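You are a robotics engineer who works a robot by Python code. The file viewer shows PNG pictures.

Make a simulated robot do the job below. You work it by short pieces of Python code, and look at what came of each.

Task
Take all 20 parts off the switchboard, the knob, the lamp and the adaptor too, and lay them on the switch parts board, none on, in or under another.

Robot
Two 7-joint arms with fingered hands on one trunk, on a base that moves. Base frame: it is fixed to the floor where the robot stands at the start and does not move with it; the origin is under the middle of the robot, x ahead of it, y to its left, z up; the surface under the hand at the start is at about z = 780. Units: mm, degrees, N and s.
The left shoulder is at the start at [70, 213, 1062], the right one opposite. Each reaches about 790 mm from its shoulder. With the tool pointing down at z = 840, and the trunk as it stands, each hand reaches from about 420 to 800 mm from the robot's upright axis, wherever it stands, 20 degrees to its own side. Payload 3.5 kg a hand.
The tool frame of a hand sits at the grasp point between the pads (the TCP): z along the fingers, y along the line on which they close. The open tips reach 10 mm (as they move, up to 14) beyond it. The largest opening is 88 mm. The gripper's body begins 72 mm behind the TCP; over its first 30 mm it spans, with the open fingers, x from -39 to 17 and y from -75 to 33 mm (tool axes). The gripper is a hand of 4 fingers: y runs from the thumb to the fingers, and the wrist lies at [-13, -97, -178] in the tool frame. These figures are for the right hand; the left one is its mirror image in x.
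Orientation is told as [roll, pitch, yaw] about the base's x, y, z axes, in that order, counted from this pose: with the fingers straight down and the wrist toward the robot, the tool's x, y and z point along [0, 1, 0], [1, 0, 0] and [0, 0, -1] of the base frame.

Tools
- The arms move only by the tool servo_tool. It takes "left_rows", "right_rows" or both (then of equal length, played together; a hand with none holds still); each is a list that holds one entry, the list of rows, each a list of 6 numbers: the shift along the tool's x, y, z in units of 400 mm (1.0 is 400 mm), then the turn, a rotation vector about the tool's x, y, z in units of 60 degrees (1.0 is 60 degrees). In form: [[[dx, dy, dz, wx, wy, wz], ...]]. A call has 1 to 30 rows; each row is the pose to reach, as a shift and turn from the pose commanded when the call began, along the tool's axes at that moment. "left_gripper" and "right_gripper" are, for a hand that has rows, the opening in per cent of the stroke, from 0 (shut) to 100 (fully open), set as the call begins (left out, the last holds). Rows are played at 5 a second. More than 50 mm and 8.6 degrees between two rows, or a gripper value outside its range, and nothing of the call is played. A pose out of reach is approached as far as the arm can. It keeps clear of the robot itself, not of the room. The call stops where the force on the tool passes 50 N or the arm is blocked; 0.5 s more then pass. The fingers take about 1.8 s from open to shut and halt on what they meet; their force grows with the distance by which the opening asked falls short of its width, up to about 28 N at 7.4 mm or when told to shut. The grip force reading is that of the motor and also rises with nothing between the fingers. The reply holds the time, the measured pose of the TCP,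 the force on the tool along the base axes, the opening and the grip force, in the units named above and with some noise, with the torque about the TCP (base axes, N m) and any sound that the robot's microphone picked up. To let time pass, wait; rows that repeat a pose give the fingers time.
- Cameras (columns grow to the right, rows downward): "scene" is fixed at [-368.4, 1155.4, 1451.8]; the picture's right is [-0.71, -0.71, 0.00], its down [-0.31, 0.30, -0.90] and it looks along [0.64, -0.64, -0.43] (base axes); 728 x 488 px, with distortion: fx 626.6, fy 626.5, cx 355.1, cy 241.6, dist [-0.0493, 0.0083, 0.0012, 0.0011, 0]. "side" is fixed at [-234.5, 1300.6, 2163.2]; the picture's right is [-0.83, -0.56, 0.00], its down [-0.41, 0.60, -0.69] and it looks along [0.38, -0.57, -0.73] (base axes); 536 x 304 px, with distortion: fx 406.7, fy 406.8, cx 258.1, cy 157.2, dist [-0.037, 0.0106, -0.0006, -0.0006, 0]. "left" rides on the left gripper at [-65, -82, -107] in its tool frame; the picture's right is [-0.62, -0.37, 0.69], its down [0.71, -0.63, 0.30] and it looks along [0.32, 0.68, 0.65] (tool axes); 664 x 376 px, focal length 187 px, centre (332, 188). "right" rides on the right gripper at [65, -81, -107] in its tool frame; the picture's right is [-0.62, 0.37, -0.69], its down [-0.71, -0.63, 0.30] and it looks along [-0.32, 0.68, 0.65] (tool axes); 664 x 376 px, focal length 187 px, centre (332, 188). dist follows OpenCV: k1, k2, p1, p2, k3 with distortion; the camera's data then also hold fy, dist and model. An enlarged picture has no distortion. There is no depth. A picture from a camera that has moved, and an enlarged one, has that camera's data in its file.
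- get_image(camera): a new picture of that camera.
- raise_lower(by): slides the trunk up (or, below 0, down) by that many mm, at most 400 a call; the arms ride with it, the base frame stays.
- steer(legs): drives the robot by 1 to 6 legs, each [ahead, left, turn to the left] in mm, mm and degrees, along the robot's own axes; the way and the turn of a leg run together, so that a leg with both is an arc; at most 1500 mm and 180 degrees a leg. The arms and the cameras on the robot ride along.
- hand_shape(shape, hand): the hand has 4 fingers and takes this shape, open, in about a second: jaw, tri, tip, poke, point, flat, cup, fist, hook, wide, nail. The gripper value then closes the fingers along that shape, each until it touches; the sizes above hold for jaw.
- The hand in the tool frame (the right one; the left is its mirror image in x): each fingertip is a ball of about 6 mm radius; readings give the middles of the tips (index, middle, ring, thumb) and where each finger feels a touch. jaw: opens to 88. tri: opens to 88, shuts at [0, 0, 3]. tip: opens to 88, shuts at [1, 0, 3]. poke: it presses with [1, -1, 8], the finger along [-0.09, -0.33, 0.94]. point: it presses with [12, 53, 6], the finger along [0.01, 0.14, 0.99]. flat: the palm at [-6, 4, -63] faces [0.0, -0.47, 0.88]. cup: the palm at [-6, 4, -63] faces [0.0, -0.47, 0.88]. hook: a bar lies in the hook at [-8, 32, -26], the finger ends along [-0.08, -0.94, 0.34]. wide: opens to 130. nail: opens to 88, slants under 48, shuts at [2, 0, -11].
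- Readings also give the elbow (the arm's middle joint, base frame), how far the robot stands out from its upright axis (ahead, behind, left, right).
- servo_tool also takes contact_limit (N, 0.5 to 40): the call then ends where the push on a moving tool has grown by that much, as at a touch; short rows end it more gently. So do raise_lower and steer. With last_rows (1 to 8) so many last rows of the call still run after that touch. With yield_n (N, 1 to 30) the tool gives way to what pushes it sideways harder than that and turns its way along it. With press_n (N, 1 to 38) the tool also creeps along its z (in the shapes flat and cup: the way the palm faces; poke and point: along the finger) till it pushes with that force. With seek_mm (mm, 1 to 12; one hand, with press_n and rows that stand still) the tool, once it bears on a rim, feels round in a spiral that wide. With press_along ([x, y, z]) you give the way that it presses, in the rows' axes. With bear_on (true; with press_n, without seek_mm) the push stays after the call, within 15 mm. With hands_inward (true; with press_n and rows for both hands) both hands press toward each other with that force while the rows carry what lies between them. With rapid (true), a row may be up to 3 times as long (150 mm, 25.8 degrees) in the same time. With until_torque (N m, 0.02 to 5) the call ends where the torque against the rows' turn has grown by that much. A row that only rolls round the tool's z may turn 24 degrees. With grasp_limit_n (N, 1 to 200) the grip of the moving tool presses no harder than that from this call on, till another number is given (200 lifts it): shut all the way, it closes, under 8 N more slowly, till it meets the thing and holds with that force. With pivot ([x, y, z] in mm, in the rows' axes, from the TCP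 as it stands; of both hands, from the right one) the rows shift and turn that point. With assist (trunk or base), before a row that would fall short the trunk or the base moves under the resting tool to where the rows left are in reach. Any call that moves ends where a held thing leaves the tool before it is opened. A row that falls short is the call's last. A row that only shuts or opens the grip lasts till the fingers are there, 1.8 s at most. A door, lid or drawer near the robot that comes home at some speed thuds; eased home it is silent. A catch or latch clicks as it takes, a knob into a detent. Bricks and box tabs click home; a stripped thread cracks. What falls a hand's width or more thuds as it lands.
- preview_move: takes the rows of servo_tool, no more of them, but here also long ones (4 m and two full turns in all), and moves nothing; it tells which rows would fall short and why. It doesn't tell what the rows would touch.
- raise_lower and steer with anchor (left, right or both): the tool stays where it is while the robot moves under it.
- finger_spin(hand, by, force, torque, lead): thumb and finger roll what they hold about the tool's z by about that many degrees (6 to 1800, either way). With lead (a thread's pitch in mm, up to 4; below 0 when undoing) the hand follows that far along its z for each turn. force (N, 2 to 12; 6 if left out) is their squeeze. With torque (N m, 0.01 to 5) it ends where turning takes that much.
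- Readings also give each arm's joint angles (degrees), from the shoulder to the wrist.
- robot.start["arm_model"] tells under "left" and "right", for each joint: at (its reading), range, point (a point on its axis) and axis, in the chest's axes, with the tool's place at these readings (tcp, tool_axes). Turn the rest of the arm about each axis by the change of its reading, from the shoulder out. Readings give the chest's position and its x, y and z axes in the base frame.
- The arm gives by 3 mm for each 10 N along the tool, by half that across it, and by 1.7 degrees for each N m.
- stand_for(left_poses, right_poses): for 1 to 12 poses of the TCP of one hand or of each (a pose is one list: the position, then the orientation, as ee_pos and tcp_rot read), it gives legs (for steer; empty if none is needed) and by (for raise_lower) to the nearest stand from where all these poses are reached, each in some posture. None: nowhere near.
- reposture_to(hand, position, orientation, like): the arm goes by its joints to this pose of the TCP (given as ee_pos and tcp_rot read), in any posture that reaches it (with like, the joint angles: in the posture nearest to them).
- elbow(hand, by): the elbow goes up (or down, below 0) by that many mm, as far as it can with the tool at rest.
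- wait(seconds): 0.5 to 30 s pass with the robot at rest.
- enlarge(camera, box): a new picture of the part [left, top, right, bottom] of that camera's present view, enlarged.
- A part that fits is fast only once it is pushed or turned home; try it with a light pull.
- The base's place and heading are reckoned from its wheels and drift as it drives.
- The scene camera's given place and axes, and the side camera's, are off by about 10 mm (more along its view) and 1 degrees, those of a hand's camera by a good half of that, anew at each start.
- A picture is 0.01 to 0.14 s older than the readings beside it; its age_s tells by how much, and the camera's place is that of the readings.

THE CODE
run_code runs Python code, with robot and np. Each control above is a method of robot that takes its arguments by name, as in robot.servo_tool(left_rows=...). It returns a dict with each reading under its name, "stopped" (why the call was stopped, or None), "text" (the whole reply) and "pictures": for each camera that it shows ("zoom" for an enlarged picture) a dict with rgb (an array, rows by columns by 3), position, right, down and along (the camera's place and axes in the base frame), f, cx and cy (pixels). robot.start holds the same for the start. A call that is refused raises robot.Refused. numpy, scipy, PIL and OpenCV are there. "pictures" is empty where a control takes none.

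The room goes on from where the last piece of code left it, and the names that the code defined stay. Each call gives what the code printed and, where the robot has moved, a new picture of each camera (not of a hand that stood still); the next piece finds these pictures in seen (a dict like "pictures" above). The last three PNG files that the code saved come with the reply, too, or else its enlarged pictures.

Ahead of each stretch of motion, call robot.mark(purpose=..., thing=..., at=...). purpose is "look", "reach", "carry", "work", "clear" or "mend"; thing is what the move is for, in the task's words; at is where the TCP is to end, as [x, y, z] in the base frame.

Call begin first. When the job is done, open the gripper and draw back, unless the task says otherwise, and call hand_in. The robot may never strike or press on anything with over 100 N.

Request:
begin()

```text
The code runs in /workdir/runs/start0.
time: 0.0
left_ee_pos: [425.5, 365.9, 1122.8]
left_tcp_rot: [-0.1, 0.0, 0.1]
left_force: [-0.1, -0.4, 0.5]
left_wrist_torque: [0.01, 0.02, 0.01]
left_finger_gap: 87.5
left_finger_force: 0.1
left_shape: jaw
left_fingertips: [[-4.7, 48.9, 1.8], [9.1, 49.8, 3.2], [23.3, 49.7, 0.0], [0.3, -50.3, 1.5]]
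left_joint angles: [169.9, -9.4, -56.4, 106.0, -54.1, -33.9, -4.8]
left_elbow: [136.8, 189.6, 1350.1]
right_ee_pos: [561.5, -28.7, 1072.1]
right_tcp_rot: [0.0, 0.0, 0.1]
right_force: [-0.8, -0.6, 0.0]
right_wrist_torque: [0.01, -0.01, 0.01]
right_finger_gap: 87.7
right_finger_force: 0.0
right_shape: jaw
right_fingertips: [[5.2, 49.4, 2.2], [-9.0, 50.0, 2.3], [-24.0, 49.7, -0.3], [0.1, -49.7, 0.9]]
right_joint angles: [150.9, -0.9, 43.5, 82.7, 45.7, -29.1, -4.8]
right_elbow: [231.8, -188.5, 1310.0]
trunk travel left (down, up): [-625.0, 215.0]
robot x, y, heading: [-1.2, -0.6, -0.1]
stands out: [625.0, 265.0, 418.0, 276.0]
chest position: [3.1, 0.3, 1061.4]
chest axes: [[1.0, 0.0, -0.0026], [0.0, 1.0, -0.0008], [0.0026, 0.0008, 1.0]]
at 0 s; pictures: scene, right, left, side
```

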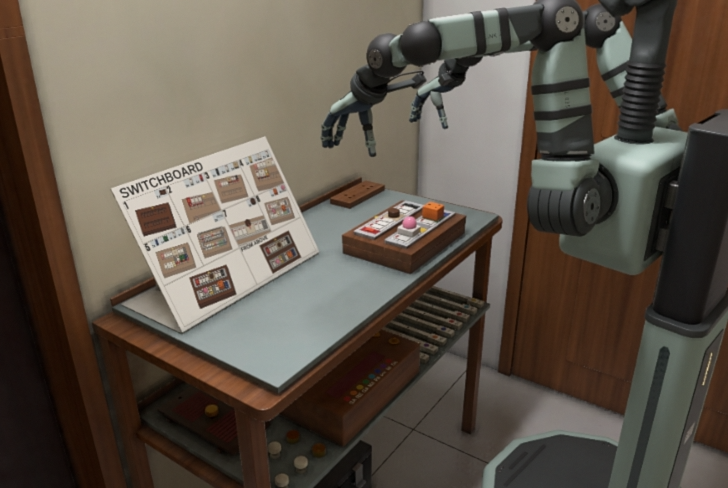

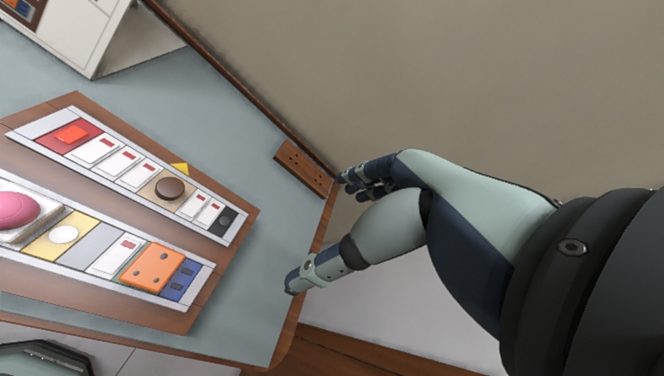

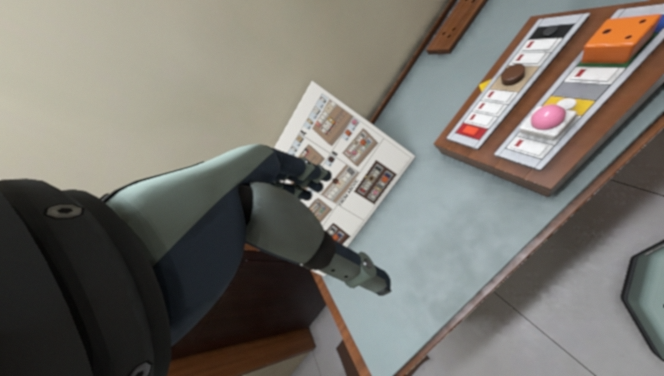

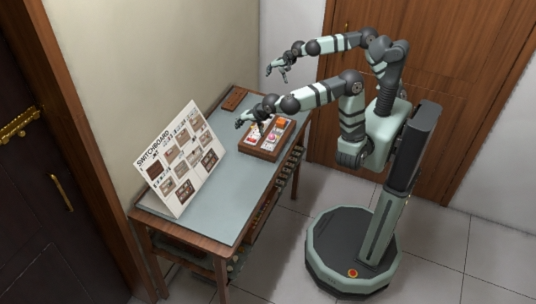

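```python
import numpy as np, cv2
from PIL import Image
print(robot.start.keys())
def sv(p,name):
    Image.fromarray(np.asarray(p['rgb']).astype(np.uint8)).save(name)
z=robot.enlarge(camera='scene',box=[105,130,325,335]); print(z['text']); print(z['pictures']['zoom']['rgb'].shape)
sv(z['pictures']['zoom'],'a.png')
z=robot.enlarge(camera='scene',box=[325,170,475,280]); sv(z['pictures']['zoom'],'b.png'); Zb=z['pictures']['zoom']
z=robot.enlarge(camera='right',box=[0,80,280,340]); sv(z['pictures']['zoom'],'c.png')
print({k:v for k,v in Zb.items() if k!='rgb'})
```

```text
dict_keys(['stopped', 'text', 'time', 'left_ee_pos', 'left_tcp_rot', 'left_force', 'left_wrist_torque', 'left_finger_gap', 'left_finger_force', 'left_shape', 'left_fingertips', 'left_joint angles', 'left_elbow', 'right_ee_pos', 'right_tcp_rot', 'right_force', 'right_wrist_torque', 'right_finger_gap', 'right_finger_force', 'right_shape', 'right_fingertips', 'right_joint angles', 'right_elbow', 'trunk travel left (down, up)', 'robot x, y, heading', 'stands out', 'chest position', 'chest axes', 'pictures', 'arm_model'])
2.34 times; it has an f, cx and cy of its own
(485, 728, 3)
{'position': array([-368.4, 1155.4, 1451.8]), 'right': array([-0.7061, -0.7081,  0.    ]), 'down': array([-0.3052,  0.3043, -0.9024]), 'along': array([ 0.639 , -0.6371, -0.4309]), 'f': 2758.7, 'cx': 165.8, 'cy': 316.2, 'age_s': 0.078}
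at 0 s; pictures: a.png, b.png, c.png
```

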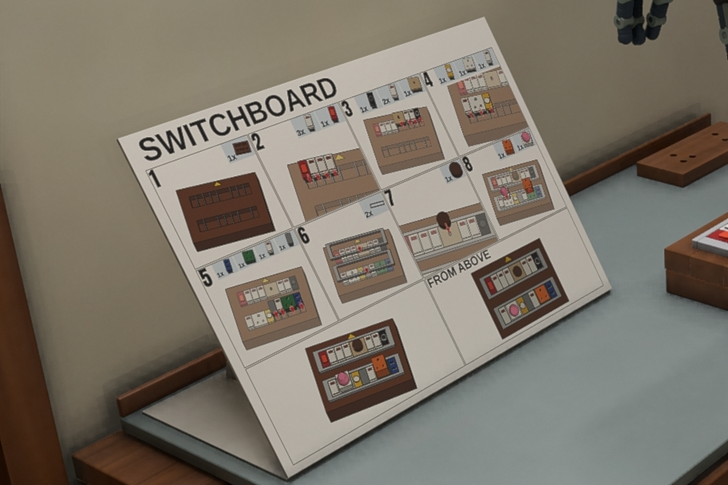

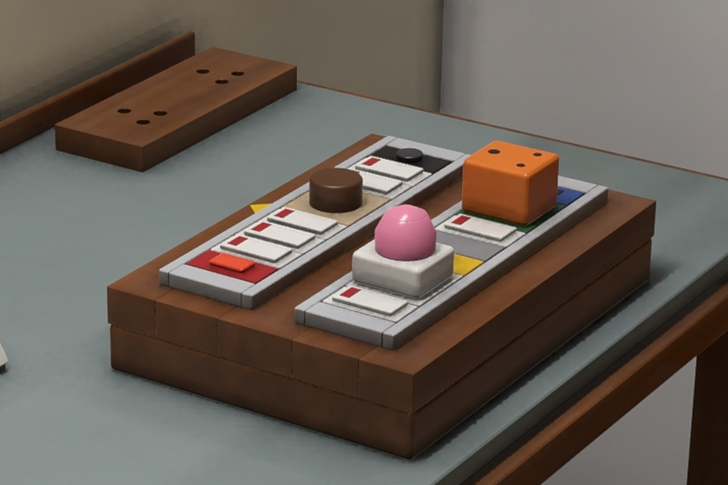

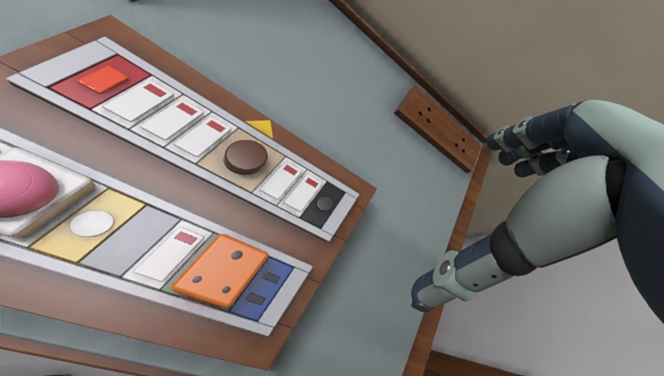

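```python
def zoom(cam,box,name=None):
    z=robot.enlarge(camera=cam,box=box)['pictures']['zoom']
    if name: sv(z,name)
    return z
c1=zoom('scene',[115,165,215,235],'a.png')
c2=zoom('scene',[195,140,295,210],'b.png')
c3=zoom('scene',[135,205,235,280],'c.png')
```

```text
at 0 s; pictures: a.png, b.png, c.png
```

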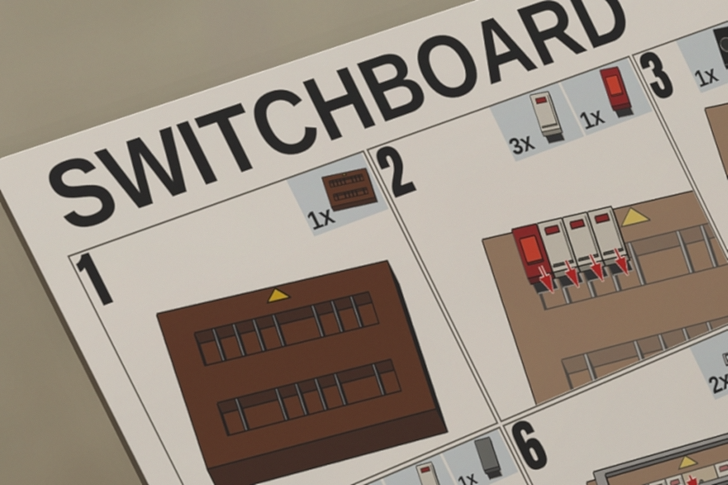

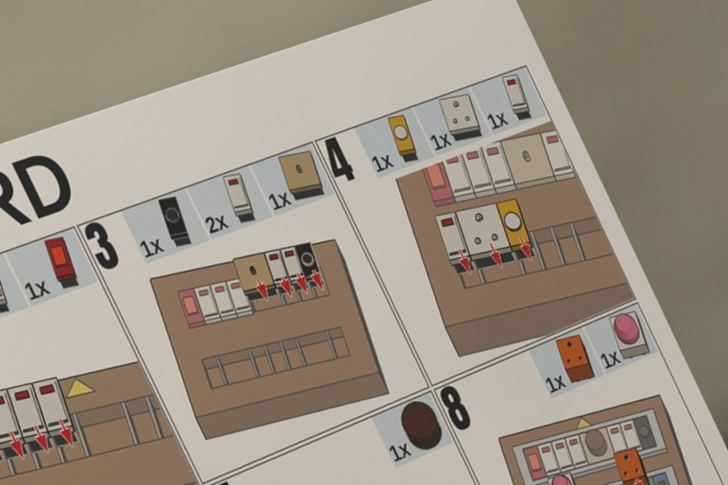

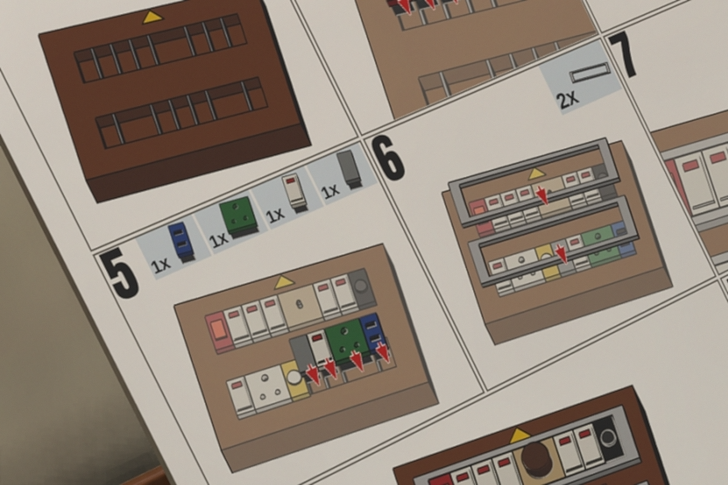

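```python
c4=zoom('scene',[210,175,310,245],'a.png')
c5=zoom('scene',[175,225,315,315],'b.png')
c6=zoom('side',[130,75,320,255],'c.png')
```

```text
at 0 s; pictures: a.png, b.png, c.png
```

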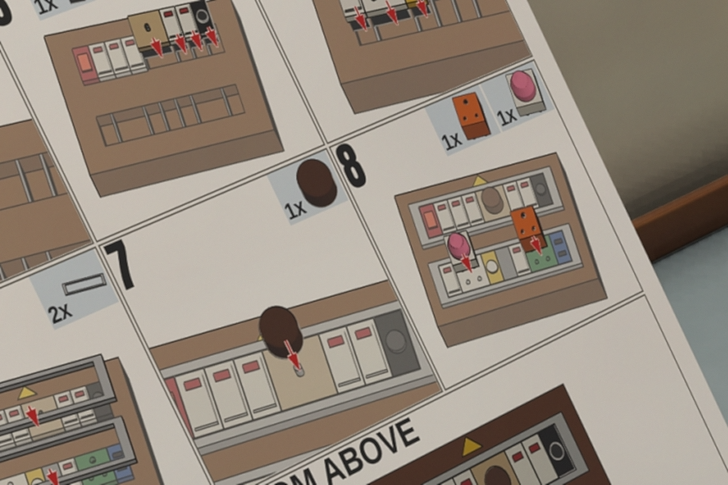

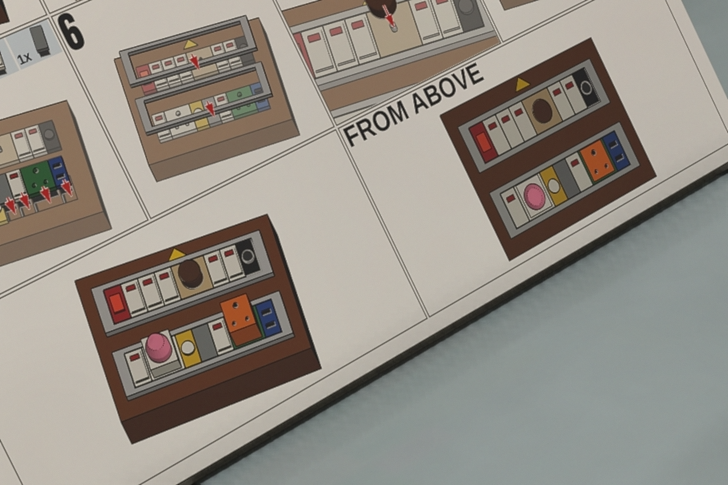

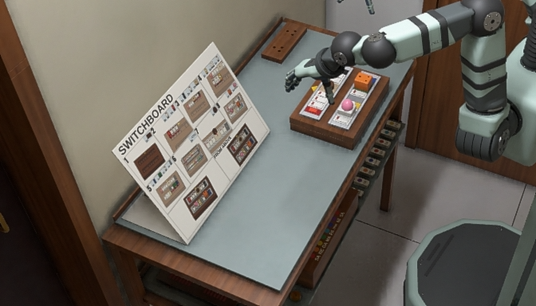

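```python
zoom('scene',[130,270,500,488],'a.png')
zoom('left',[420,0,664,200],'b.png')
zoom('scene',[80,150,520,440],'c.png')
import pprint
pprint.pprint(robot.start['arm_model'])
for k,p in robot.start['pictures'].items(): print(k,{a:b for a,b in p.items() if a!='rgb'})
```

```text
{'left': {'at': [169.85, -9.39, -56.37, 106.02, -54.12, -33.86, -4.81],
          'axis': [[0.0, -1.0, -0.0008],
                   [-0.9848, -0.0001, 0.1736],
                   [-0.1713, 0.164, -0.9715],
                   [-0.8043, 0.5462, 0.234],
                   [0.3216, 0.069, 0.9443],
                   [0.0665, -0.9965, 0.0502],
                   [-0.6051, -0.0003, 0.7961]],
          'point': [[67.3, 144.5, 0.5],
                    [67.3, 212.0, 0.5],
                    [82.4, 197.5, 86.5],
                    [134.3, 187.4, 288.3],
                    [254.3, 374.4, 264.4],
                    [322.6, 377.7, 240.9],
                    [355.9, 377.8, 197.1]],
          'range': [[-66.0, 170.0],
                    [-23.0, 147.0],
                    [-147.0, 147.0],
                    [2.0, 144.0],
                    [-84.0, 84.0],
                    [-115.0, 115.0],
                    [-172.0, 172.0]],
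          'slides': [False, False, False, False, False, False, False],
          'tcp': [420.2, 365.2, 63.4],
          'tool_axes': [[0.0003, 1.0, 0.0006],
                        [1.0, -0.0003, 0.0041],
                        [0.0041, 0.0006, -1.0]]},
 'right': {'at': [150.91, -0.86, 43.5, 82.67, 45.66, -29.08, -4.78],
           'axis': [[0.0, -1.0, -0.0008],
                    [0.8751, 0.0004, -0.4839],
                    [0.4838, 0.0143, 0.8751],
                    [-0.6077, 0.725, 0.3241],
                    [-0.3995, 0.0737, -0.9138],
                    [-0.0663, -0.9965, -0.0514],
                    [0.605, 0.0009, -0.7962]],
           'point': [[67.3, -146.3, 0.2],
                     [67.3, -213.8, 0.2],
                     [110.1, -212.5, 77.6],
                     [228.3, -189.6, 248.0],
                     [391.9, -40.0, 220.1],
                     [458.0, -42.9, 191.0],
                     [491.3, -42.9, 147.2]],
           'range': [[-66.0, 170.0],
                     [-23.0, 147.0],
                     [-147.0, 147.0],
                     [2.0, 144.0],
                     [-84.0, 84.0],
                     [-115.0, 115.0],
                     [-172.0, 172.0]],
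           'slides': [False, False, False, False, False, False, False],
           'tcp': [555.6, -30.1, 13.6],
           'tool_axes': [[-0.0001, 1.0, 0.001],
                         [1.0, 0.0001, 0.004],
                         [0.004, 0.001, -1.0]]}}
scene {'position': array([-368.4, 1155.4, 1451.8]), 'right': array([-0.7061, -0.7081,  0.    ]), 'down': array([-0.3052,  0.3043, -0.9024]), 'along': array([ 0.639 , -0.6371, -0.4309]), 'f': 626.6, 'cx': 355.1, 'cy': 241.6, 'fy': 626.5, 'dist': array([-0.0493,  0.0083,  0.0012,  0.0011,  0.    ]), 'model': 'radial', 'age_s': 0.078}
right {'position': array([ 481.3,   37.3, 1180.3]), 'right': array([ 0.3683, -0.6189,  0.6937]), 'down': array([-0.63  , -0.7149, -0.3032]), 'along': array([ 0.6836, -0.3254, -0.6533]), 'f': 186.8, 'cx': 332.0, 'cy': 188.0, 'age_s': 0.071}
left {'position': array([ 345.4,  302.4, 1228.8]), 'right': array([-0.3695, -0.6202, -0.692 ]), 'down': array([-0.6287,  0.7152, -0.3052]), 'along': array([ 0.6842,  0.3224, -0.6542]), 'f': 186.8, 'cx': 332.0, 'cy': 188.0, 'age_s': 0.082}
side {'position': array([-234.5, 1300.6, 2163.2]), 'right': array([-0.8283, -0.5603,  0.    ]), 'down': array([-0.4077,  0.6026, -0.686 ]), 'along': array([ 0.3844, -0.5682, -0.7276]), 'f': 406.7, 'cx': 258.1, 'cy': 157.2, 'fy': 406.8, 'dist': array([-0.037 ,  0.0106, -0.0006, -0.0006,  0.    ]), 'model': 'radial', 'age_s': 0.074}
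at 0 s; pictures: a.png, b.png, c.png
```

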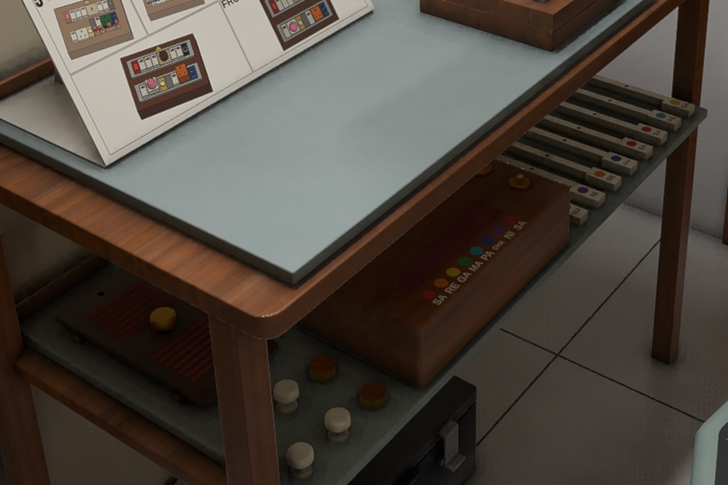

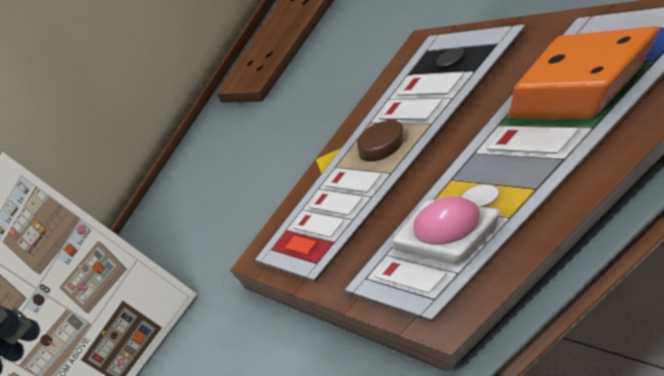

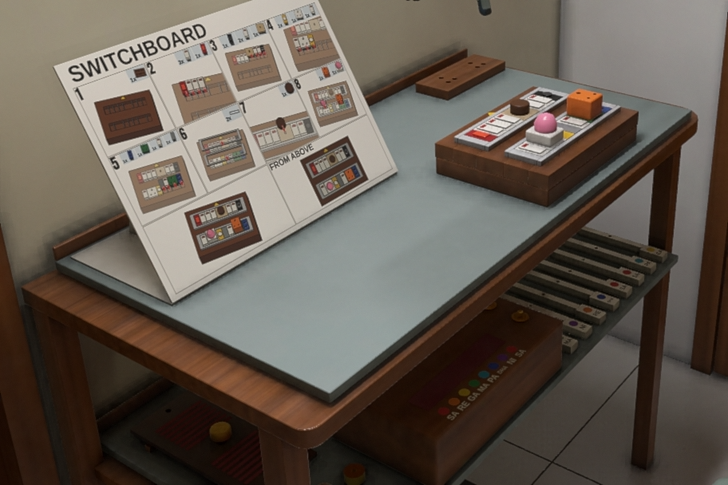

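```python
def ray(p,u,v):
    x=(u-p['cx'])/p['f']; y=(v-p['cy'])/p.get('fy',p['f'])
    if 'dist' in p and p['dist'] is not None:
        q=cv2.undistortPoints(np.array([[[x,y]]],float),np.eye(3),np.array(p['dist'],float))[0,0]; x,y=q
    d=np.array(p['right'])*x+np.array(p['down'])*y+np.array(p['along'])
    return np.array(p['position'],float),d/np.linalg.norm(d)
def onz(p,u,v,z):
    o,d=ray(p,u,v); return o+d*(z-o[2])/d[2]
def proj(p,X):
    X=np.atleast_2d(np.array(X,float))-np.array(p['position'])
    x=X@p['right']; y=X@p['down']; z=X@p['along']
    x=x/z;y=y/z
    if 'dist' in p and p['dist'] is not None:
        k1,k2,p1,p2,k3=p['dist']; r2=x*x+y*y; g=1+k1*r2+k2*r2*r2
        x,y=x*g+2*p1*x*y+p2*(r2+2*x*x), y*g+p1*(r2+2*y*y)+2*p2*x*y
    return np.stack([x*p['f']+p['cx'],y*p.get('fy',p['f'])+p['cy']],1)
def tri(obs):
    A=np.zeros((3,3));b=np.zeros(3);R=[]
    for p,u,v in obs:
        o,d=ray(p,u,v);M=np.eye(3)-np.outer(d,d);A+=M;b+=M@o;R.append((o,M))
    X=np.linalg.solve(A,b)
    return X.round(1),[round(float(np.linalg.norm(M@(X-o))),1) for o,M in R]
S1=zoom('scene',[338,195,468,277],'a.png')
R1=zoom('right',[0,85,270,345],'b.png')
L1=zoom('left',[425,0,664,200],'c.png')
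for p in (S1,R1,L1): print({a:b for a,b in p.items() if a!='rgb'},p['rgb'].shape)
```

```text
{'position': array([-368.4, 1155.4, 1451.8]), 'right': array([-0.7061, -0.7081,  0.    ]), 'down': array([-0.3052,  0.3043, -0.9024]), 'along': array([ 0.639 , -0.6371, -0.4309]), 'f': 3504.9, 'cx': 95.8, 'cy': 274.0, 'age_s': 0.078} (485, 728, 3)
{'position': array([ 481.3,   37.3, 1180.3]), 'right': array([ 0.3683, -0.6189,  0.6937]), 'down': array([-0.63  , -0.7149, -0.3032]), 'along': array([ 0.6836, -0.3254, -0.6533]), 'f': 270.2, 'cx': 480.1, 'cy': 149.0, 'age_s': 0.071} (376, 664, 3)
{'position': array([ 345.4,  302.4, 1228.8]), 'right': array([-0.3695, -0.6202, -0.692 ]), 'down': array([-0.6287,  0.7152, -0.3052]), 'along': array([ 0.6842,  0.3224, -0.6542]), 'f': 351.2, 'cx': 39.8, 'cy': 353.4, 'age_s': 0.082} (376, 664, 3)
at 0 s; pictures: a.png, b.png, c.png
```

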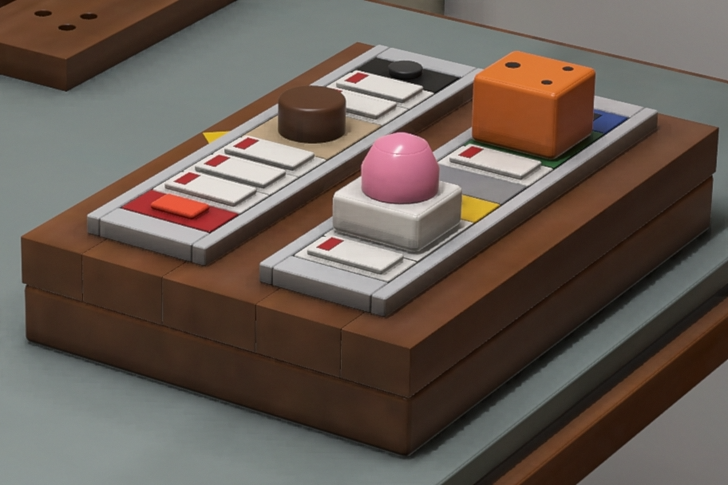

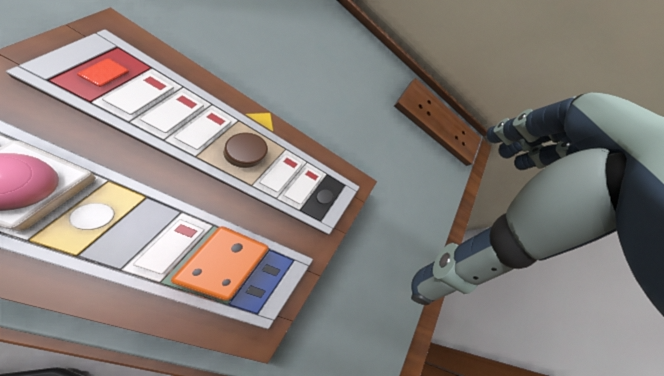

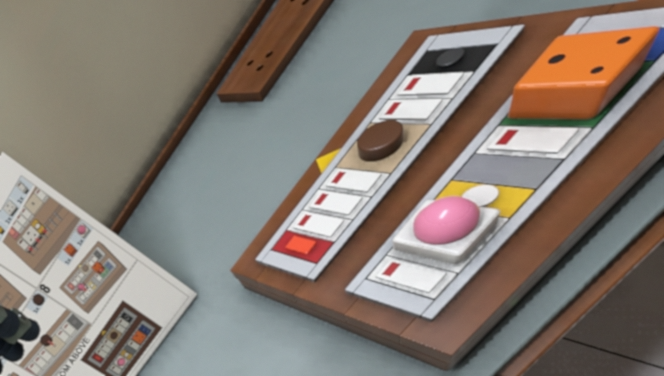

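```python
pts={
'box far-left top':[(S1,21,236),(R1,111,8),(L1,231,270)],
'box far-right top':[(S1,362,42),(R1,377,181),(L1,414,31)],
'box near-left top':[(S1,411,348),(L1,449,354)],
'box near-right top':[(S1,719,126),(R1,269,362)],
'fr1 far-left':[(S1,86,215),(R1,103,29),(L1,256,260)],
'fr1 near-left':[(S1,205,249),(R1,7,72),(L1,316,278)],
'fr1 far-right':[(S1,379,45),(R1,360,186),(L1,429,36)],
'fr1 near-right':[(R1,329,234),(L1,523,25)],
'fr2 far-left':[(S1,260,262),(L1,346,289)],
'fr2 near-left':[(S1,385,299),(L1,431,318)],
'fr2 near-right':[(S1,657,110),(R1,268,328)],
'fr2 far-right':[(R1,313,259),(L1,576,18)],
'ad hole big':[(S1,513,65),(R1,236,248),(L1,557,59)],
'ad hole 2':[(S1,546,82),(R1,197,272),(L1,597,70)],
'ad hole 3':[(S1,568,69),(R1,226,283),(L1,623,40)],
'knob top':[(S1,312,97),(R1,246,148),(L1,379,138)],
'black btn':[(S1,405,66),(R1,326,197),(L1,450,57)],
'red btn':[(S1,180,204),(R1,102,70),(L1,301,244)],
}
for k,o in pts.items(): print(k,*tri(o))
print('box bottom', onz(S1,409,456,780), onz(S1,27,340,780))
sc=robot.start['pictures']['scene']
for k,(u,v) in {'slab near-left':(279,389),'slab near-right':(497,214),'card l':(182,331),'card r':(319,253),'slab far-left':(113,309)}.items(): print(k,onz(sc,u,v,780).round())
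```

```text
box far-left top [597.6 237.  842. ] [8.0, 8.4, 9.3]
box far-right top [644.4 -31.5 840.1] [7.9, 7.8, 10.5]
box near-left top [415.9 195.  830.5] [2.1, 2.1]
box near-right top [456.8 -60.3 836.1] [0.4, 0.4]
fr1 far-left [578.2 217.6 851.4] [7.8, 7.9, 9.3]
fr1 near-left [519.8 206.2 851. ] [7.5, 8.0, 9.8]
fr1 far-right [621.1 -18.3 848.9] [7.8, 7.5, 11.2]
fr1 near-right [553.6 -18.9 874. ] [3.2, 3.2]
fr2 far-left [502.6 189.4 836.7] [1.8, 1.8]
fr2 near-left [441.5 180.7 838.1] [2.6, 2.6]
fr2 near-right [475.4 -38.1 844.9] [0.5, 0.5]
fr2 far-right [528.9 -23.5 873.7] [3.4, 3.4]
ad hole big [505.5  26.  883.7] [7.0, 5.5, 10.3]
ad hole 2 [482.3  31.8 884. ] [6.9, 5.2, 10.1]
ad hole 3 [485.5  12.5 883.6] [6.9, 4.9, 10.2]
knob top [570.7  84.8 866.5] [6.6, 6.3, 9.0]
black btn [586.6   2.1 853. ] [6.9, 6.1, 10.3]
red btn [553.3 187.1 855.1] [8.2, 8.3, 10.0]
box bottom [419.1190157  192.78675678 780.        ] [602.21318155 229.24919357 780.        ]
slab near-left [313. 656. 780.]
slab near-right [ 477. -238.  780.]
card l [581. 680. 780.]
card r [644. 268. 780.]
slab far-left [751. 738. 780.]
at 0 s; pictures: none, as the robot has not moved
```

```python
from scipy.spatial.transform import Rotation as Rot
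R0=np.array([[0,1,0],[1,0,0],[0,0,-1.]]).T
def Rof(rpy): return Rot.from_euler('xyz',rpy,degrees=True).as_matrix()@R0
st=robot.start
def tipsW(s,h): return np.array(s[h+'_ee_pos'])+np.array(s[h+'_fingertips'])@Rof(s[h+'_tcp_rot']).T
def draw(p,X,name,col=(255,0,0),r=3,scale=1):
    im=np.ascontiguousarray(np.asarray(p['rgb']).astype(np.uint8)).copy()
    if scale!=1: im=cv2.resize(im,None,fx=scale,fy=scale,interpolation=cv2.INTER_CUBIC)
    for u,v in proj(p,X):
        if abs(u)<1e4 and abs(v)<1e4: cv2.circle(im,(int(round(((u+.5)*scale-.5)*16)),int(round(((v+.5)*scale-.5)*16))),r*16,col,1,cv2.LINE_AA,4)
    Image.fromarray(im).save(name)
SF=zoom('scene',[315,75,460,170]); draw(SF,np.vstack([tipsW(st,'left'),tipsW(st,'right')]),'a.png')
RF=zoom('right',[230,140,450,310]); draw(RF,tipsW(st,'right'),'b.png')
LF=zoom('left',[230,140,450,310]); draw(LF,tipsW(st,'left'),'c.png')
print(proj(SF,np.vstack([tipsW(st,'left'),tipsW(st,'right')])), proj(RF,tipsW(st,'right')), proj(LF,tipsW(st,'left')))
print(RF['f'],SF['f'])
```

```text
[[115.00492025 311.69051102]
 [ 86.86466234 322.12598154]
 [ 59.12790718 321.47877933]
 [296.06713658 368.25985536]
 [492.47019988 204.46068673]
 [510.09793602 199.42436579]
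 [530.18189885 189.10907107]
 [660.19379653 236.54921928]] [[334.26430533  95.29085915]
 [353.63814506 117.38345374]
 [377.08650295 139.35402175]
 [228.41908554 328.22151927]] [[291.99686111  92.02877537]
 [274.96585353 114.42192356]
 [251.14760729 134.88814981]
 [402.94029314 327.69836551]]
413.2 3131.0
at 0 s; pictures: a.png, b.png, c.png
```

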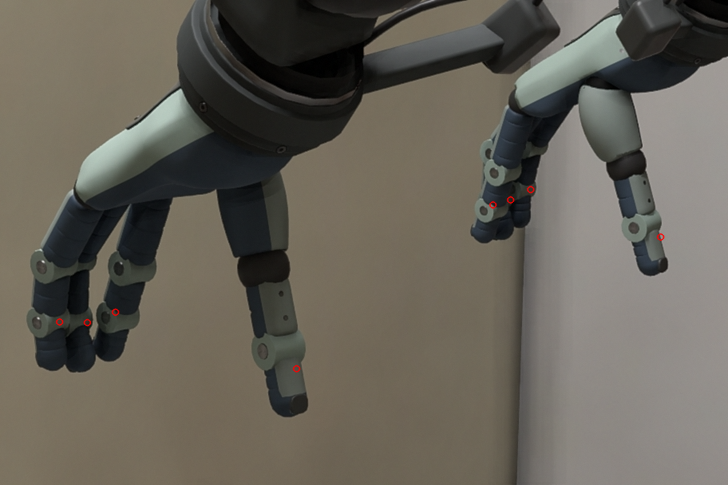

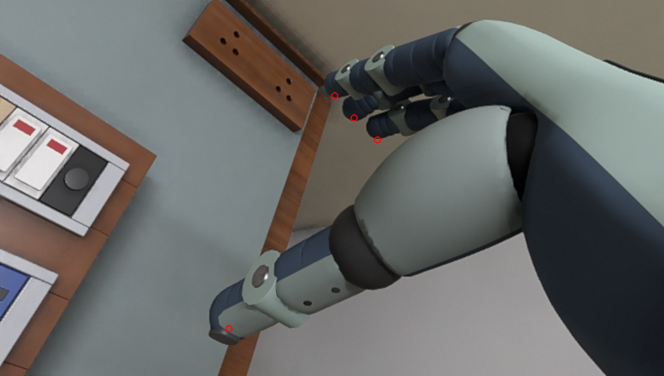

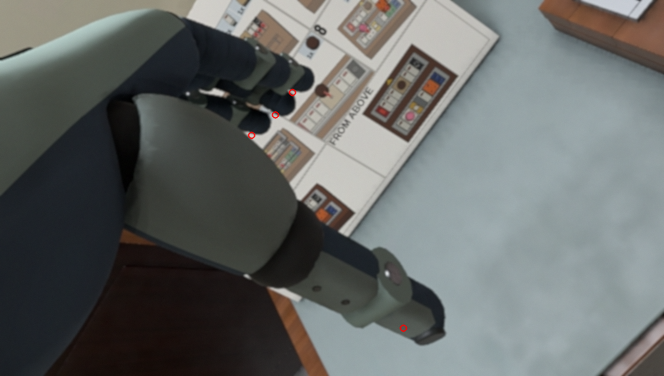

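```python
from scipy.optimize import least_squares
CAMS=['scene','side','left','right']
corr={c:np.zeros(6) for c in CAMS}
def fix(p,cam,c=None):
    c=corr[cam] if c is None else c
    R=np.stack([p['right'],p['down'],p['along']],1)
    U,_,Vt=np.linalg.svd(R);R=U@Vt
    R2=R@Rot.from_rotvec(np.radians(c[3:])).as_matrix()
    q=dict(p);q['position']=np.array(p['position'])+R@c[:3];q['right'],q['down'],q['along']=R2.T
    return q
for p,c in ((S1,'scene'),(SF,'scene'),(R1,'right'),(RF,'right'),(L1,'left'),(LF,'left')): p['cam']=c
known=[]
for X,uv in zip(np.vstack([tipsW(st,'left'),tipsW(st,'right')]),[(109,347),(80,357),(51,356),(288,401),(483,231),(501,226),(520,214),(652,262)]): known.append((SF,X,uv,2.5))
for X,uv in zip(tipsW(st,'right'),[(335,85),(354,107),(378,127),(227,320)]): known.append((RF,X,uv,2.5))
for X,uv in zip(tipsW(st,'left'),[(302,77),(284,102),(258,121),(422,317)]): known.append((LF,X,uv,2.5))
levels=[[k for k in pts if k.startswith('box')],[k for k in pts if k.startswith('fr')],[k for k in pts if k.startswith('ad hole')]]
def BA(pts,known,levels,verbose=True):
    keys=list(pts)
    X0=np.array([tri([(fix(p,p['cam']),u,v) for p,u,v in pts[k]])[0] for k in keys])
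    x0=np.concatenate([np.concatenate([corr[c] for c in CAMS]),X0.ravel()])
    def res(x):
        cs={c:x[6*i:6*i+6] for i,c in enumerate(CAMS)};X=x[24:].reshape(-1,3);r=[]
        cache={}
        def F(p):
            if id(p) not in cache: cache[id(p)]=fix(p,p['cam'],cs[p['cam']])
            return cache[id(p)]
        for k,Xi in zip(keys,X):
            for p,u,v in pts[k]: r+=list((proj(F(p),Xi)[0]-(u,v))/1.0)
        for p,Xk,uv,s in known: r+=list((proj(F(p),Xk)[0]-uv)/s)
        for c in CAMS:
            s=(7,7,12,.7,.7,.7) if c in('scene','side') else (4,4,4,.45,.45,.45)
            r+=list(cs[c]/s)
        for L in levels:
            z=np.array([X[keys.index(k),2] for k in L]); r+=list((z-z.mean())/.3)
        return np.array(r)
    s=least_squares(res,x0,loss='soft_l1')
    for i,c in enumerate(CAMS): corr[c]=s.x[6*i:6*i+6]
    X=dict(zip(keys,s.x[24:].reshape(-1,3)))
    if verbose:
        print('cost',s.cost,len(s.fun))
        for c in CAMS: print(c,corr[c].round(2))
        for k in keys: print(k,X[k].round(1),[round(float(np.linalg.norm(proj(fix(p,p['cam']),X[k])[0]-(u,v))),1) for p,u,v in pts[k]])
        print([ (proj(fix(p,p['cam']),Xk)[0]-uv).round(1).tolist() for p,Xk,uv,s in known])
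    return X
X=BA(pts,known,levels)
S1f=fix(S1,'scene')
for nm,(u,v),k in (('bl',(409,456),'box near-left top'),('fl',(27,340),'box far-left top')):
    o,d=ray(S1f,u,v);t=((X[k][:2]-o[:2])@d[:2])/(d[:2]@d[:2]);print(nm,o+t*d)
```

```text
cost 20.393673408659076 165
scene [ 1.55 -3.77 -2.63  0.38 -0.05  0.7 ]
side [ 0.  0.  0. -0.  0.  0.]
left [-3.96  4.93  3.78 -0.1   0.01  0.21]
right [ 0.8   2.78  1.99 -0.46 -0.32  0.04]
box far-left top [595.3 237.6 849.3] [0.3, 0.2, 0.7]
box far-right top [637.9 -26.8 849.3] [2.0, 1.1, 1.4]
box near-left top [409.9 206.7 849.4] [1.2, 2.4]
box near-right top [454.5 -58.7 849.3] [0.3, 0.4]
fr1 far-left [576.1 218.3 858.3] [0.8, 0.3, 0.5]
fr1 near-left [518.3 207.4 858.1] [0.9, 0.2, 1.5]
fr1 far-right [615.3 -13.8 858.2] [1.1, 0.9, 0.6]
fr1 near-right [557.3 -23.2 858.3] [0.6, 0.5]
fr2 far-left [492.3 202.9 858.3] [0.7, 0.8]
fr2 near-left [434.  193.9 858.2] [0.4, 0.6]
fr2 near-right [472.9 -37.1 858.2] [0.1, 0.2]
fr2 far-right [531.4 -28.  858.3] [0.5, 0.6]
ad hole big [503.4  28.4 890.4] [0.3, 0.2, 0.3]
ad hole 2 [480.7  34.  890.4] [0.7, 0.1, 0.7]
ad hole 3 [483.7  15.3 890.3] [0.4, 0.4, 0.3]
knob top [568.1  86.5 874.4] [0.5, 0.9, 2.7]
black btn [582.4   6.1 861.8] [0.4, 0.7, 0.4]
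red btn [551.1 188.  861.7] [0.3, 1.2, 0.6]
[[-1.2, -1.4], [-0.2, -0.6], [1.2, 0.2], [0.7, -0.7], [0.7, 0.6], [0.2, 0.3], [1.1, 1.7], [-0.8, -0.2], [-0.1, 0.4], [0.6, 0.9], [0.3, 3.2], [-0.2, -2.5], [-1.2, 2.3], [-0.8, 0.7], [0.9, 2.8], [-0.1, -1.7]]
bl [409.16319637 206.07816909 801.88873036]
fl [594.35337839 236.52540562 801.00415187]
at 0 s; pictures: none, as the robot has not moved
```

```python
from scipy.spatial.transform import Slerp
class G: pass
g=G(); g.s=robot.start; g.cmd={h:(np.array(g.s[h+'_ee_pos'],float),Rof(g.s[h+'_tcp_rot'])) for h in('left','right')}
g.log=[]
def meas(h,s=None):
    s=s or g.s
    return np.array(s[h+'_ee_pos'],float),Rof(s[h+'_tcp_rot'])
def rpy(R): return Rot.from_matrix(R@R0.T).as_euler('xyz',degrees=True)
def RY(yaw,pitch=0,roll=0): return Rof([roll,pitch,yaw])
def rows_of(h,poses):
    p0,Ra=g.cmd[h]
    return [[float(a) for a in np.concatenate([Ra.T@(np.array(p)-p0)/400,np.degrees(Rot.from_matrix(Ra.T@R).as_rotvec())/60])] for p,R in poses]
def show(s,hs=('left','right')):
    print('t',s['time'],'stopped',s['stopped'])
    for h in hs:
        print(' ',h,s[h+'_ee_pos'],s[h+'_tcp_rot'],'F',s[h+'_force'],'T',s[h+'_wrist_torque'],'gap',s[h+'_finger_gap'],'gf',s[h+'_finger_force'])
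    for k in s:
        if k not in robot.start and k!='pictures': print('  ',k,s[k])
def servo(L=None,R=None,lg=None,rg=None,quiet=False,**kw):
    a={}
    if L is not None and R is not None:
        n=max(len(L),len(R));L=list(L)+[L[-1]]*(n-len(L));R=list(R)+[R[-1]]*(n-len(R))
    if L is not None: a['left_rows']=[rows_of('left',L)]
    if R is not None: a['right_rows']=[rows_of('right',R)]
    if lg is not None: a['left_gripper']=float(lg)
    if rg is not None: a['right_gripper']=float(rg)
    s=robot.servo_tool(**a,**kw); g.s=s; g.log.append(s)
    hs=[]
    for h,P in(('left',L),('right',R)):
        if P is None: continue
        hs.append(h)
        if s['stopped'] or 'press_n' in kw or 'yield_n' in kw or np.linalg.norm(meas(h)[0]-P[-1][0])>8: g.cmd[h]=meas(h)
        else: g.cmd[h]=(np.array(P[-1][0],float),P[-1][1])
    for c,p in s['pictures'].items(): p['cam']=c
    if not quiet: show(s,hs)
    return s
def path(h,pts,R1=None,n=None,vmax=42,r=30,v0=0.0,v1=0.0,rot=(0,1),start=None):
    """rounded polyline from the commanded pose through pts, eased at both ends"""
    p0,Ra=start or g.cmd[h]; R1=Ra if R1 is None else R1
    P=[np.array(p0,float)]+[np.array(p,float) for p in pts]
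    C=[P[0]]
    for i in range(1,len(P)-1):
        a,b,c=P[i-1],P[i],P[i+1];la,lc=np.linalg.norm(b-a),np.linalg.norm(c-b)
        ri=r[i-1] if hasattr(r,'__len__') else r
        ra=min(ri,la*(.5 if i>1 else 1));rc=min(ri,lc*(.5 if i<len(P)-2 else 1))
        A=b+(a-b)/la*ra;B=b+(c-b)/lc*rc
        C+=[(1-t)**2*A+2*t*(1-t)*b+t*t*B for t in np.linspace(0,1,15)]
    C.append(P[-1]);C=np.array(C)
    S=np.concatenate([[0],np.cumsum(np.linalg.norm(np.diff(C,axis=0),axis=1))]);Lt=S[-1]
    ang=np.degrees(Rot.from_matrix(Ra.T@R1).magnitude())
    if n is None: n=int(max(2,np.ceil(Lt*1.5/vmax),np.ceil(ang*1.5/7.5/(rot[1]-rot[0]))))
    t=np.arange(1,n+1)/n
    e=(3*t**2-2*t**3)+v0*(t**3-2*t**2+t)+v1*(t**3-t**2)
    sl=Slerp([0,1],Rot.from_matrix(np.stack([Ra,R1])))
    return [(np.array([np.interp(ei*Lt,S,C[:,k]) for k in range(3)]),sl(float(np.clip((ei-rot[0])/(rot[1]-rot[0]),0,1))).as_matrix()) for ei in e]
def prev(h,poses): return robot.preview_move(**{h+'_rows':[rows_of(h,poses)]})['text']
YAW=9.5
print(prev('left',[((472,150,940),RY(YAW)),((472,150,868),RY(YAW)),((472,150,930),RY(YAW)),((400,600,860),RY(YAW)),((400,600,805),RY(YAW)),((540,600,805),RY(YAW)),((400,300,805),RY(YAW)),((580,300,805),RY(YAW))]))
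print(prev('right',[((492,26,940),RY(YAW)),((492,26,872),RY(YAW)),((492,26,930),RY(YAW)),((520,-150,930),RY(YAW)),((520,-150,805),RY(YAW)),((720,-100,805),RY(YAW)),((720,100,805),RY(YAW))]))
scf=fix(sc,'scene')
for k,(u,v) in {'slab near-left':(279,389),'slab near-right':(497,214),'card l':(182,331),'card r':(319,253),'slab far-left':(113,309),'holder a':(329,203),'holder b':(349,208),'holder c':(384,190)}.items(): print(k,onz(scf,u,v,800).round())
```

```text
left hand would fall short: row 1, 2, 3, 4 (row 1: the arm would meet the robot's body; short by 203.0 mm and 6.0 degrees; another posture of the arm reaches the last pose; with assist the robot looks for a place from which the rows are in reach)
left fingertips at the last pose, as now bent (base frame): [[628.0, 303.0, 803.0], [627.0, 317.0, 802.0], [625.0, 331.0, 805.0], [530.0, 292.0, 804.0]]
right hand would fall short: row 7 (row 7: the arm is stretched; short by 89.0 mm and 0.0 degrees; no clear posture reaches the last pose from here; it does with the base 100.0 mm ahead and 0.0 to the left; with assist the robot looks for a place from which the rows are in reach)
right fingertips at the last pose, as now bent (base frame): [[766.0, 112.0, 804.0], [769.0, 98.0, 803.0], [772.0, 85.0, 806.0], [669.0, 91.0, 805.0]]
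slab near-left [309. 660. 800.]
slab near-right [ 466. -221.  800.]
card l [578. 680. 800.]
card r [638. 273. 800.]
slab far-left [752. 737. 800.]
holder a [857.  36. 800.]
holder b [789.  24. 800.]
holder c [ 814. -148.  800.]
at 0 s; pictures: scene, side
```

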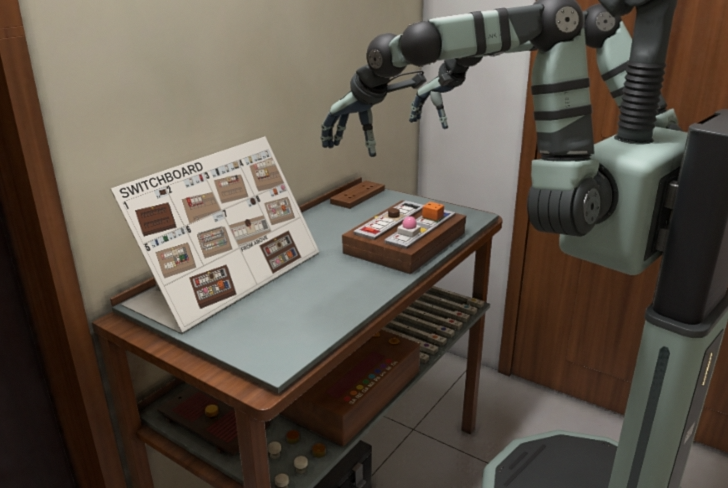

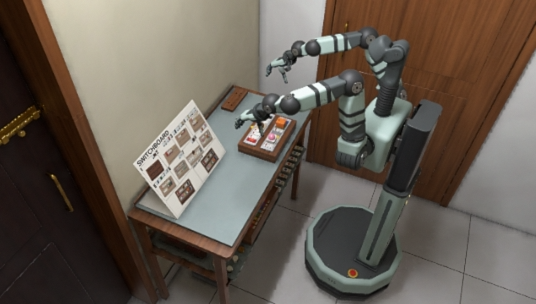

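```python
AM=robot.start['arm_model']
def fk(h,q,s=None,dz=0):
    s=s or g.s; m=AM[h]; R=np.eye(3); t=np.zeros(3); P=[]
    for i in range(7):
        a=np.array(m['axis'][i]);a=a/np.linalg.norm(a);p=np.array(m['point'][i])
        P.append(R@p+t)
        Ri=Rot.from_rotvec(a*np.radians(q[i]-m['at'][i])).as_matrix()
        t=R@(p-Ri@p)+t; R=R@Ri
    C=np.array(s['chest axes']).T; c=np.array(s['chest position'])+[0,0,dz]
    return C@(R@np.array(m['tcp'])+t)+c, C@R@np.array(m['tool_axes']).T, np.array(P)@C.T+c
def ik(h,p,R,q0,dz=0,w=.02):
    rg=np.array(AM[h]['range'])
    def f(q):
        a,B,_=fk(h,q,dz=dz); return np.concatenate([a-p,np.degrees(Rot.from_matrix(B@R.T).as_rotvec())*5,w*(q-q0)])
    s=least_squares(f,np.clip(q0,rg[:,0]+.01,rg[:,1]-.01),bounds=(rg[:,0],rg[:,1]))
    return s.x,np.linalg.norm(s.fun[:6])
for h,T in (('left',[(472,150,868),(560,100,856),(480,100,856),(400,600,805),(540,600,805),(400,300,805),(590,0,856),(495,0,856)]),('right',[(492,26,868),(560,100,856),(520,-150,805),(700,-100,805),(470,180,856),(550,190,856),(680,100,805),(450,300,805)])):
    for p in T:
        q,e=ik(h,np.array(p),RY(YAW),np.array(g.s[h+'_joint angles']));print(h,p,q.round(),round(e,1),fk(h,q)[2][3].round())
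def prev2(L=None,R=None):
    a={}
    if L is not None:a['left_rows']=[rows_of('left',L)]
    if R is not None:a['right_rows']=[rows_of('right',R)]
    return robot.preview_move(**a)['text']
print(prev2([((450,300,1000),RY(YAW)),((472,150,940),RY(YAW)),((472,150,868),RY(YAW))],[((520,-150,950),RY(YAW))]*3))
print(prev2([((450,400,900),RY(YAW)),((400,600,860),RY(YAW)),((400,600,805),RY(YAW)),((540,600,805),RY(YAW)),((400,300,805),RY(YAW)),((580,300,805),RY(YAW))]))
print(prev2(None,[((492,26,940),RY(YAW)),((470,150,868),RY(YAW))]))
```

```text
left (472, 150, 868) [153. -23.   2. 128.  -3.  11.  28.] 0.0 [ 218.   96. 1291.]
left (560, 100, 856) [141. -23.   4. 104.   4.  -2.  31.] 0.0 [ 264.   95. 1253.]
left (480, 100, 856) [151. -23.  13. 122.   8.   7.  35.] 0.0 [ 225.   91. 1283.]
left (400, 600, 805) [133.  41. -54.  87. -46.  -3. -32.] 0.0 [ 233.  425. 1190.]
left (540, 600, 805) [113.  40. -35.  53. -40. -15.  -8.] 0.0 [ 279.  414. 1123.]
left (400, 300, 805) [130. -11. -39. 139. -43.  35. -12.] 0.0 [ 308.  173. 1235.]
left (590, 0, 856) [132. -23.  21.  83.  25. -13.  27.] 0.0 [ 288.   87. 1219.]
left (495, 0, 856) [144. -23.  32. 107.  28.  -4.  38.] 0.0 [ 245.   83. 1263.]
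right (492, 26, 868) [135.  -7.  45. 107.  38.   5.  10.] 0.0 [ 289. -159. 1255.]
right (560, 100, 856) [124. -20.  42.  76.  38.  -7.   3.] 0.0 [ 307.  -96. 1197.]
right (520, -150, 805) [129.  20.  26. 114.  23.  19. -18.] 0.0 [ 307. -301. 1218.]
right (700, -100, 805) [106.   1.  28.  53.  21. -14. -24.] 0.0 [ 361. -204. 1121.]
right (470, 180, 856) [109. -23.  76.  71.  73.  13.  -4.] 0.1 [ 319.  -72. 1140.]
right (550, 190, 856) [ 80. -23. 123.  43.  69.  60. -61.] 9.5 [ 331.  -76. 1029.]
right (680, 100, 805) [ 95. -23.  43.  27.  40. -14. -28.] 21.7 [ 335.  -80. 1065.]
right (450, 300, 805) [  47.  -23.  113.   73.   11.   86. -107.] 60.9 [270. -74. 892.]
left hand would fall short: row 2 (row 2: the arm would meet the robot's body; short by 164.0 mm and 0.0 degrees; another posture of the arm reaches the last pose; with assist the robot looks for a place from which the rows are in reach)
left fingertips at the last pose, as now bent (base frame): [[520.0, 154.0, 866.0], [519.0, 168.0, 865.0], [516.0, 181.0, 868.0], [421.0, 142.0, 867.0]]
right fingertips at the last pose, as now bent (base frame): [[566.0, -138.0, 949.0], [569.0, -151.0, 948.0], [571.0, -165.0, 951.0], [469.0, -159.0, 950.0]]
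every row is in reach
left fingertips at the last pose, as now bent (base frame): [[628.0, 303.0, 803.0], [627.0, 317.0, 802.0], [625.0, 331.0, 805.0], [530.0, 292.0, 804.0]]
every row is in reach
right fingertips at the last pose, as now bent (base frame): [[516.0, 163.0, 867.0], [519.0, 149.0, 866.0], [522.0, 135.0, 869.0], [419.0, 141.0, 868.0]]
at 0 s; pictures: scene, side
```

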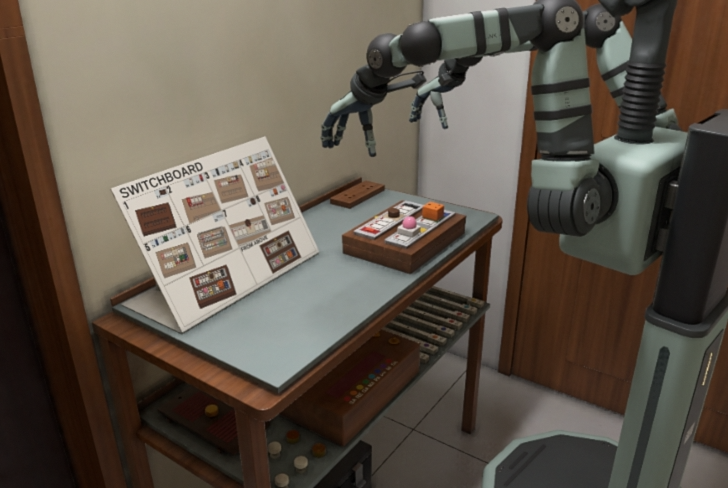

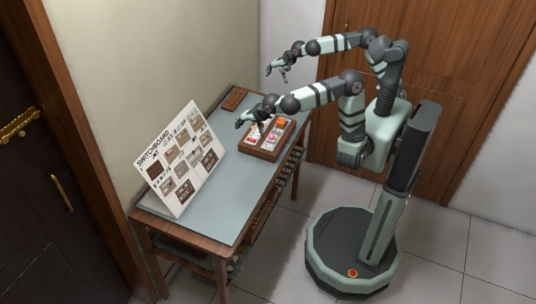

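```python
Rpark=[((520,-150,950),RY(YAW))]
def pv(Lp):
    t=prev2(Lp,Rpark*len(Lp)); return t.split('\n')[0]
P=path('left',[(472,150,940),(472,150,868)],RY(YAW)); print(len(P),pv(P))
for tgt in [(472,150,940),(472,150,868),(560,100,868),(480,100,868),(560,180,868),(470,180,868),(590,0,868)]:
    print(tgt,pv([((500,420,900),RY(YAW)),((tgt[0],tgt[1],940),RY(YAW)),(tgt,RY(YAW))]))
    print(tgt,pv([((520,366,950),RY(YAW)),((tgt[0],tgt[1],920),RY(YAW)),(tgt,RY(YAW))]))
print(robot.stand_for(left_poses=[[472,150,868,0,0,YAW],[480,100,856,0,0,YAW],[560,100,856,0,0,YAW],[400,600,805,0,0,YAW],[400,300,805,0,0,YAW],[480,100,930,0,0,YAW]]))
```

```text
13 left hand would fall short: row 4, 5, 6, 7, 8, 9, 10, 11, 12, 13 (row 4: the arm would meet the robot's body; short by 8.0 mm and 0.0 degrees; another posture of the arm reaches the last pose; with assist the robot looks for a place from which the rows are in reach)
(472, 150, 940) every row is in reach
(472, 150, 940) every row is in reach
(472, 150, 868) every row is in reach
(472, 150, 868) every row is in reach
(560, 100, 868) every row is in reach
(560, 100, 868) every row is in reach
(480, 100, 868) every row is in reach
(480, 100, 868) every row is in reach
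(560, 180, 868) every row is in reach
(560, 180, 868) every row is in reach
(470, 180, 868) every row is in reach
(470, 180, 868) left hand would fall short: row 2 (row 2: the arm would meet the robot's body; short by 12.0 mm and 0.0 degrees; another posture of the arm reaches the last pose; with assist the robot looks for a place from which the rows are in reach)
(590, 0, 868) every row is in reach
(590, 0, 868) left hand would fall short: row 2 (row 2: the arm would meet the robot's body; short by 10.0 mm and 0.0 degrees; the last pose is in reach with the trunk moved by 50.0 mm; with assist the robot looks for a place from which the rows are in reach)
{'stopped': None, 'text': 'legs: []\nby: 0.0', 'legs': [], 'by': 0.0, 'pictures': {}}
at 0 s; pictures: scene, side
```

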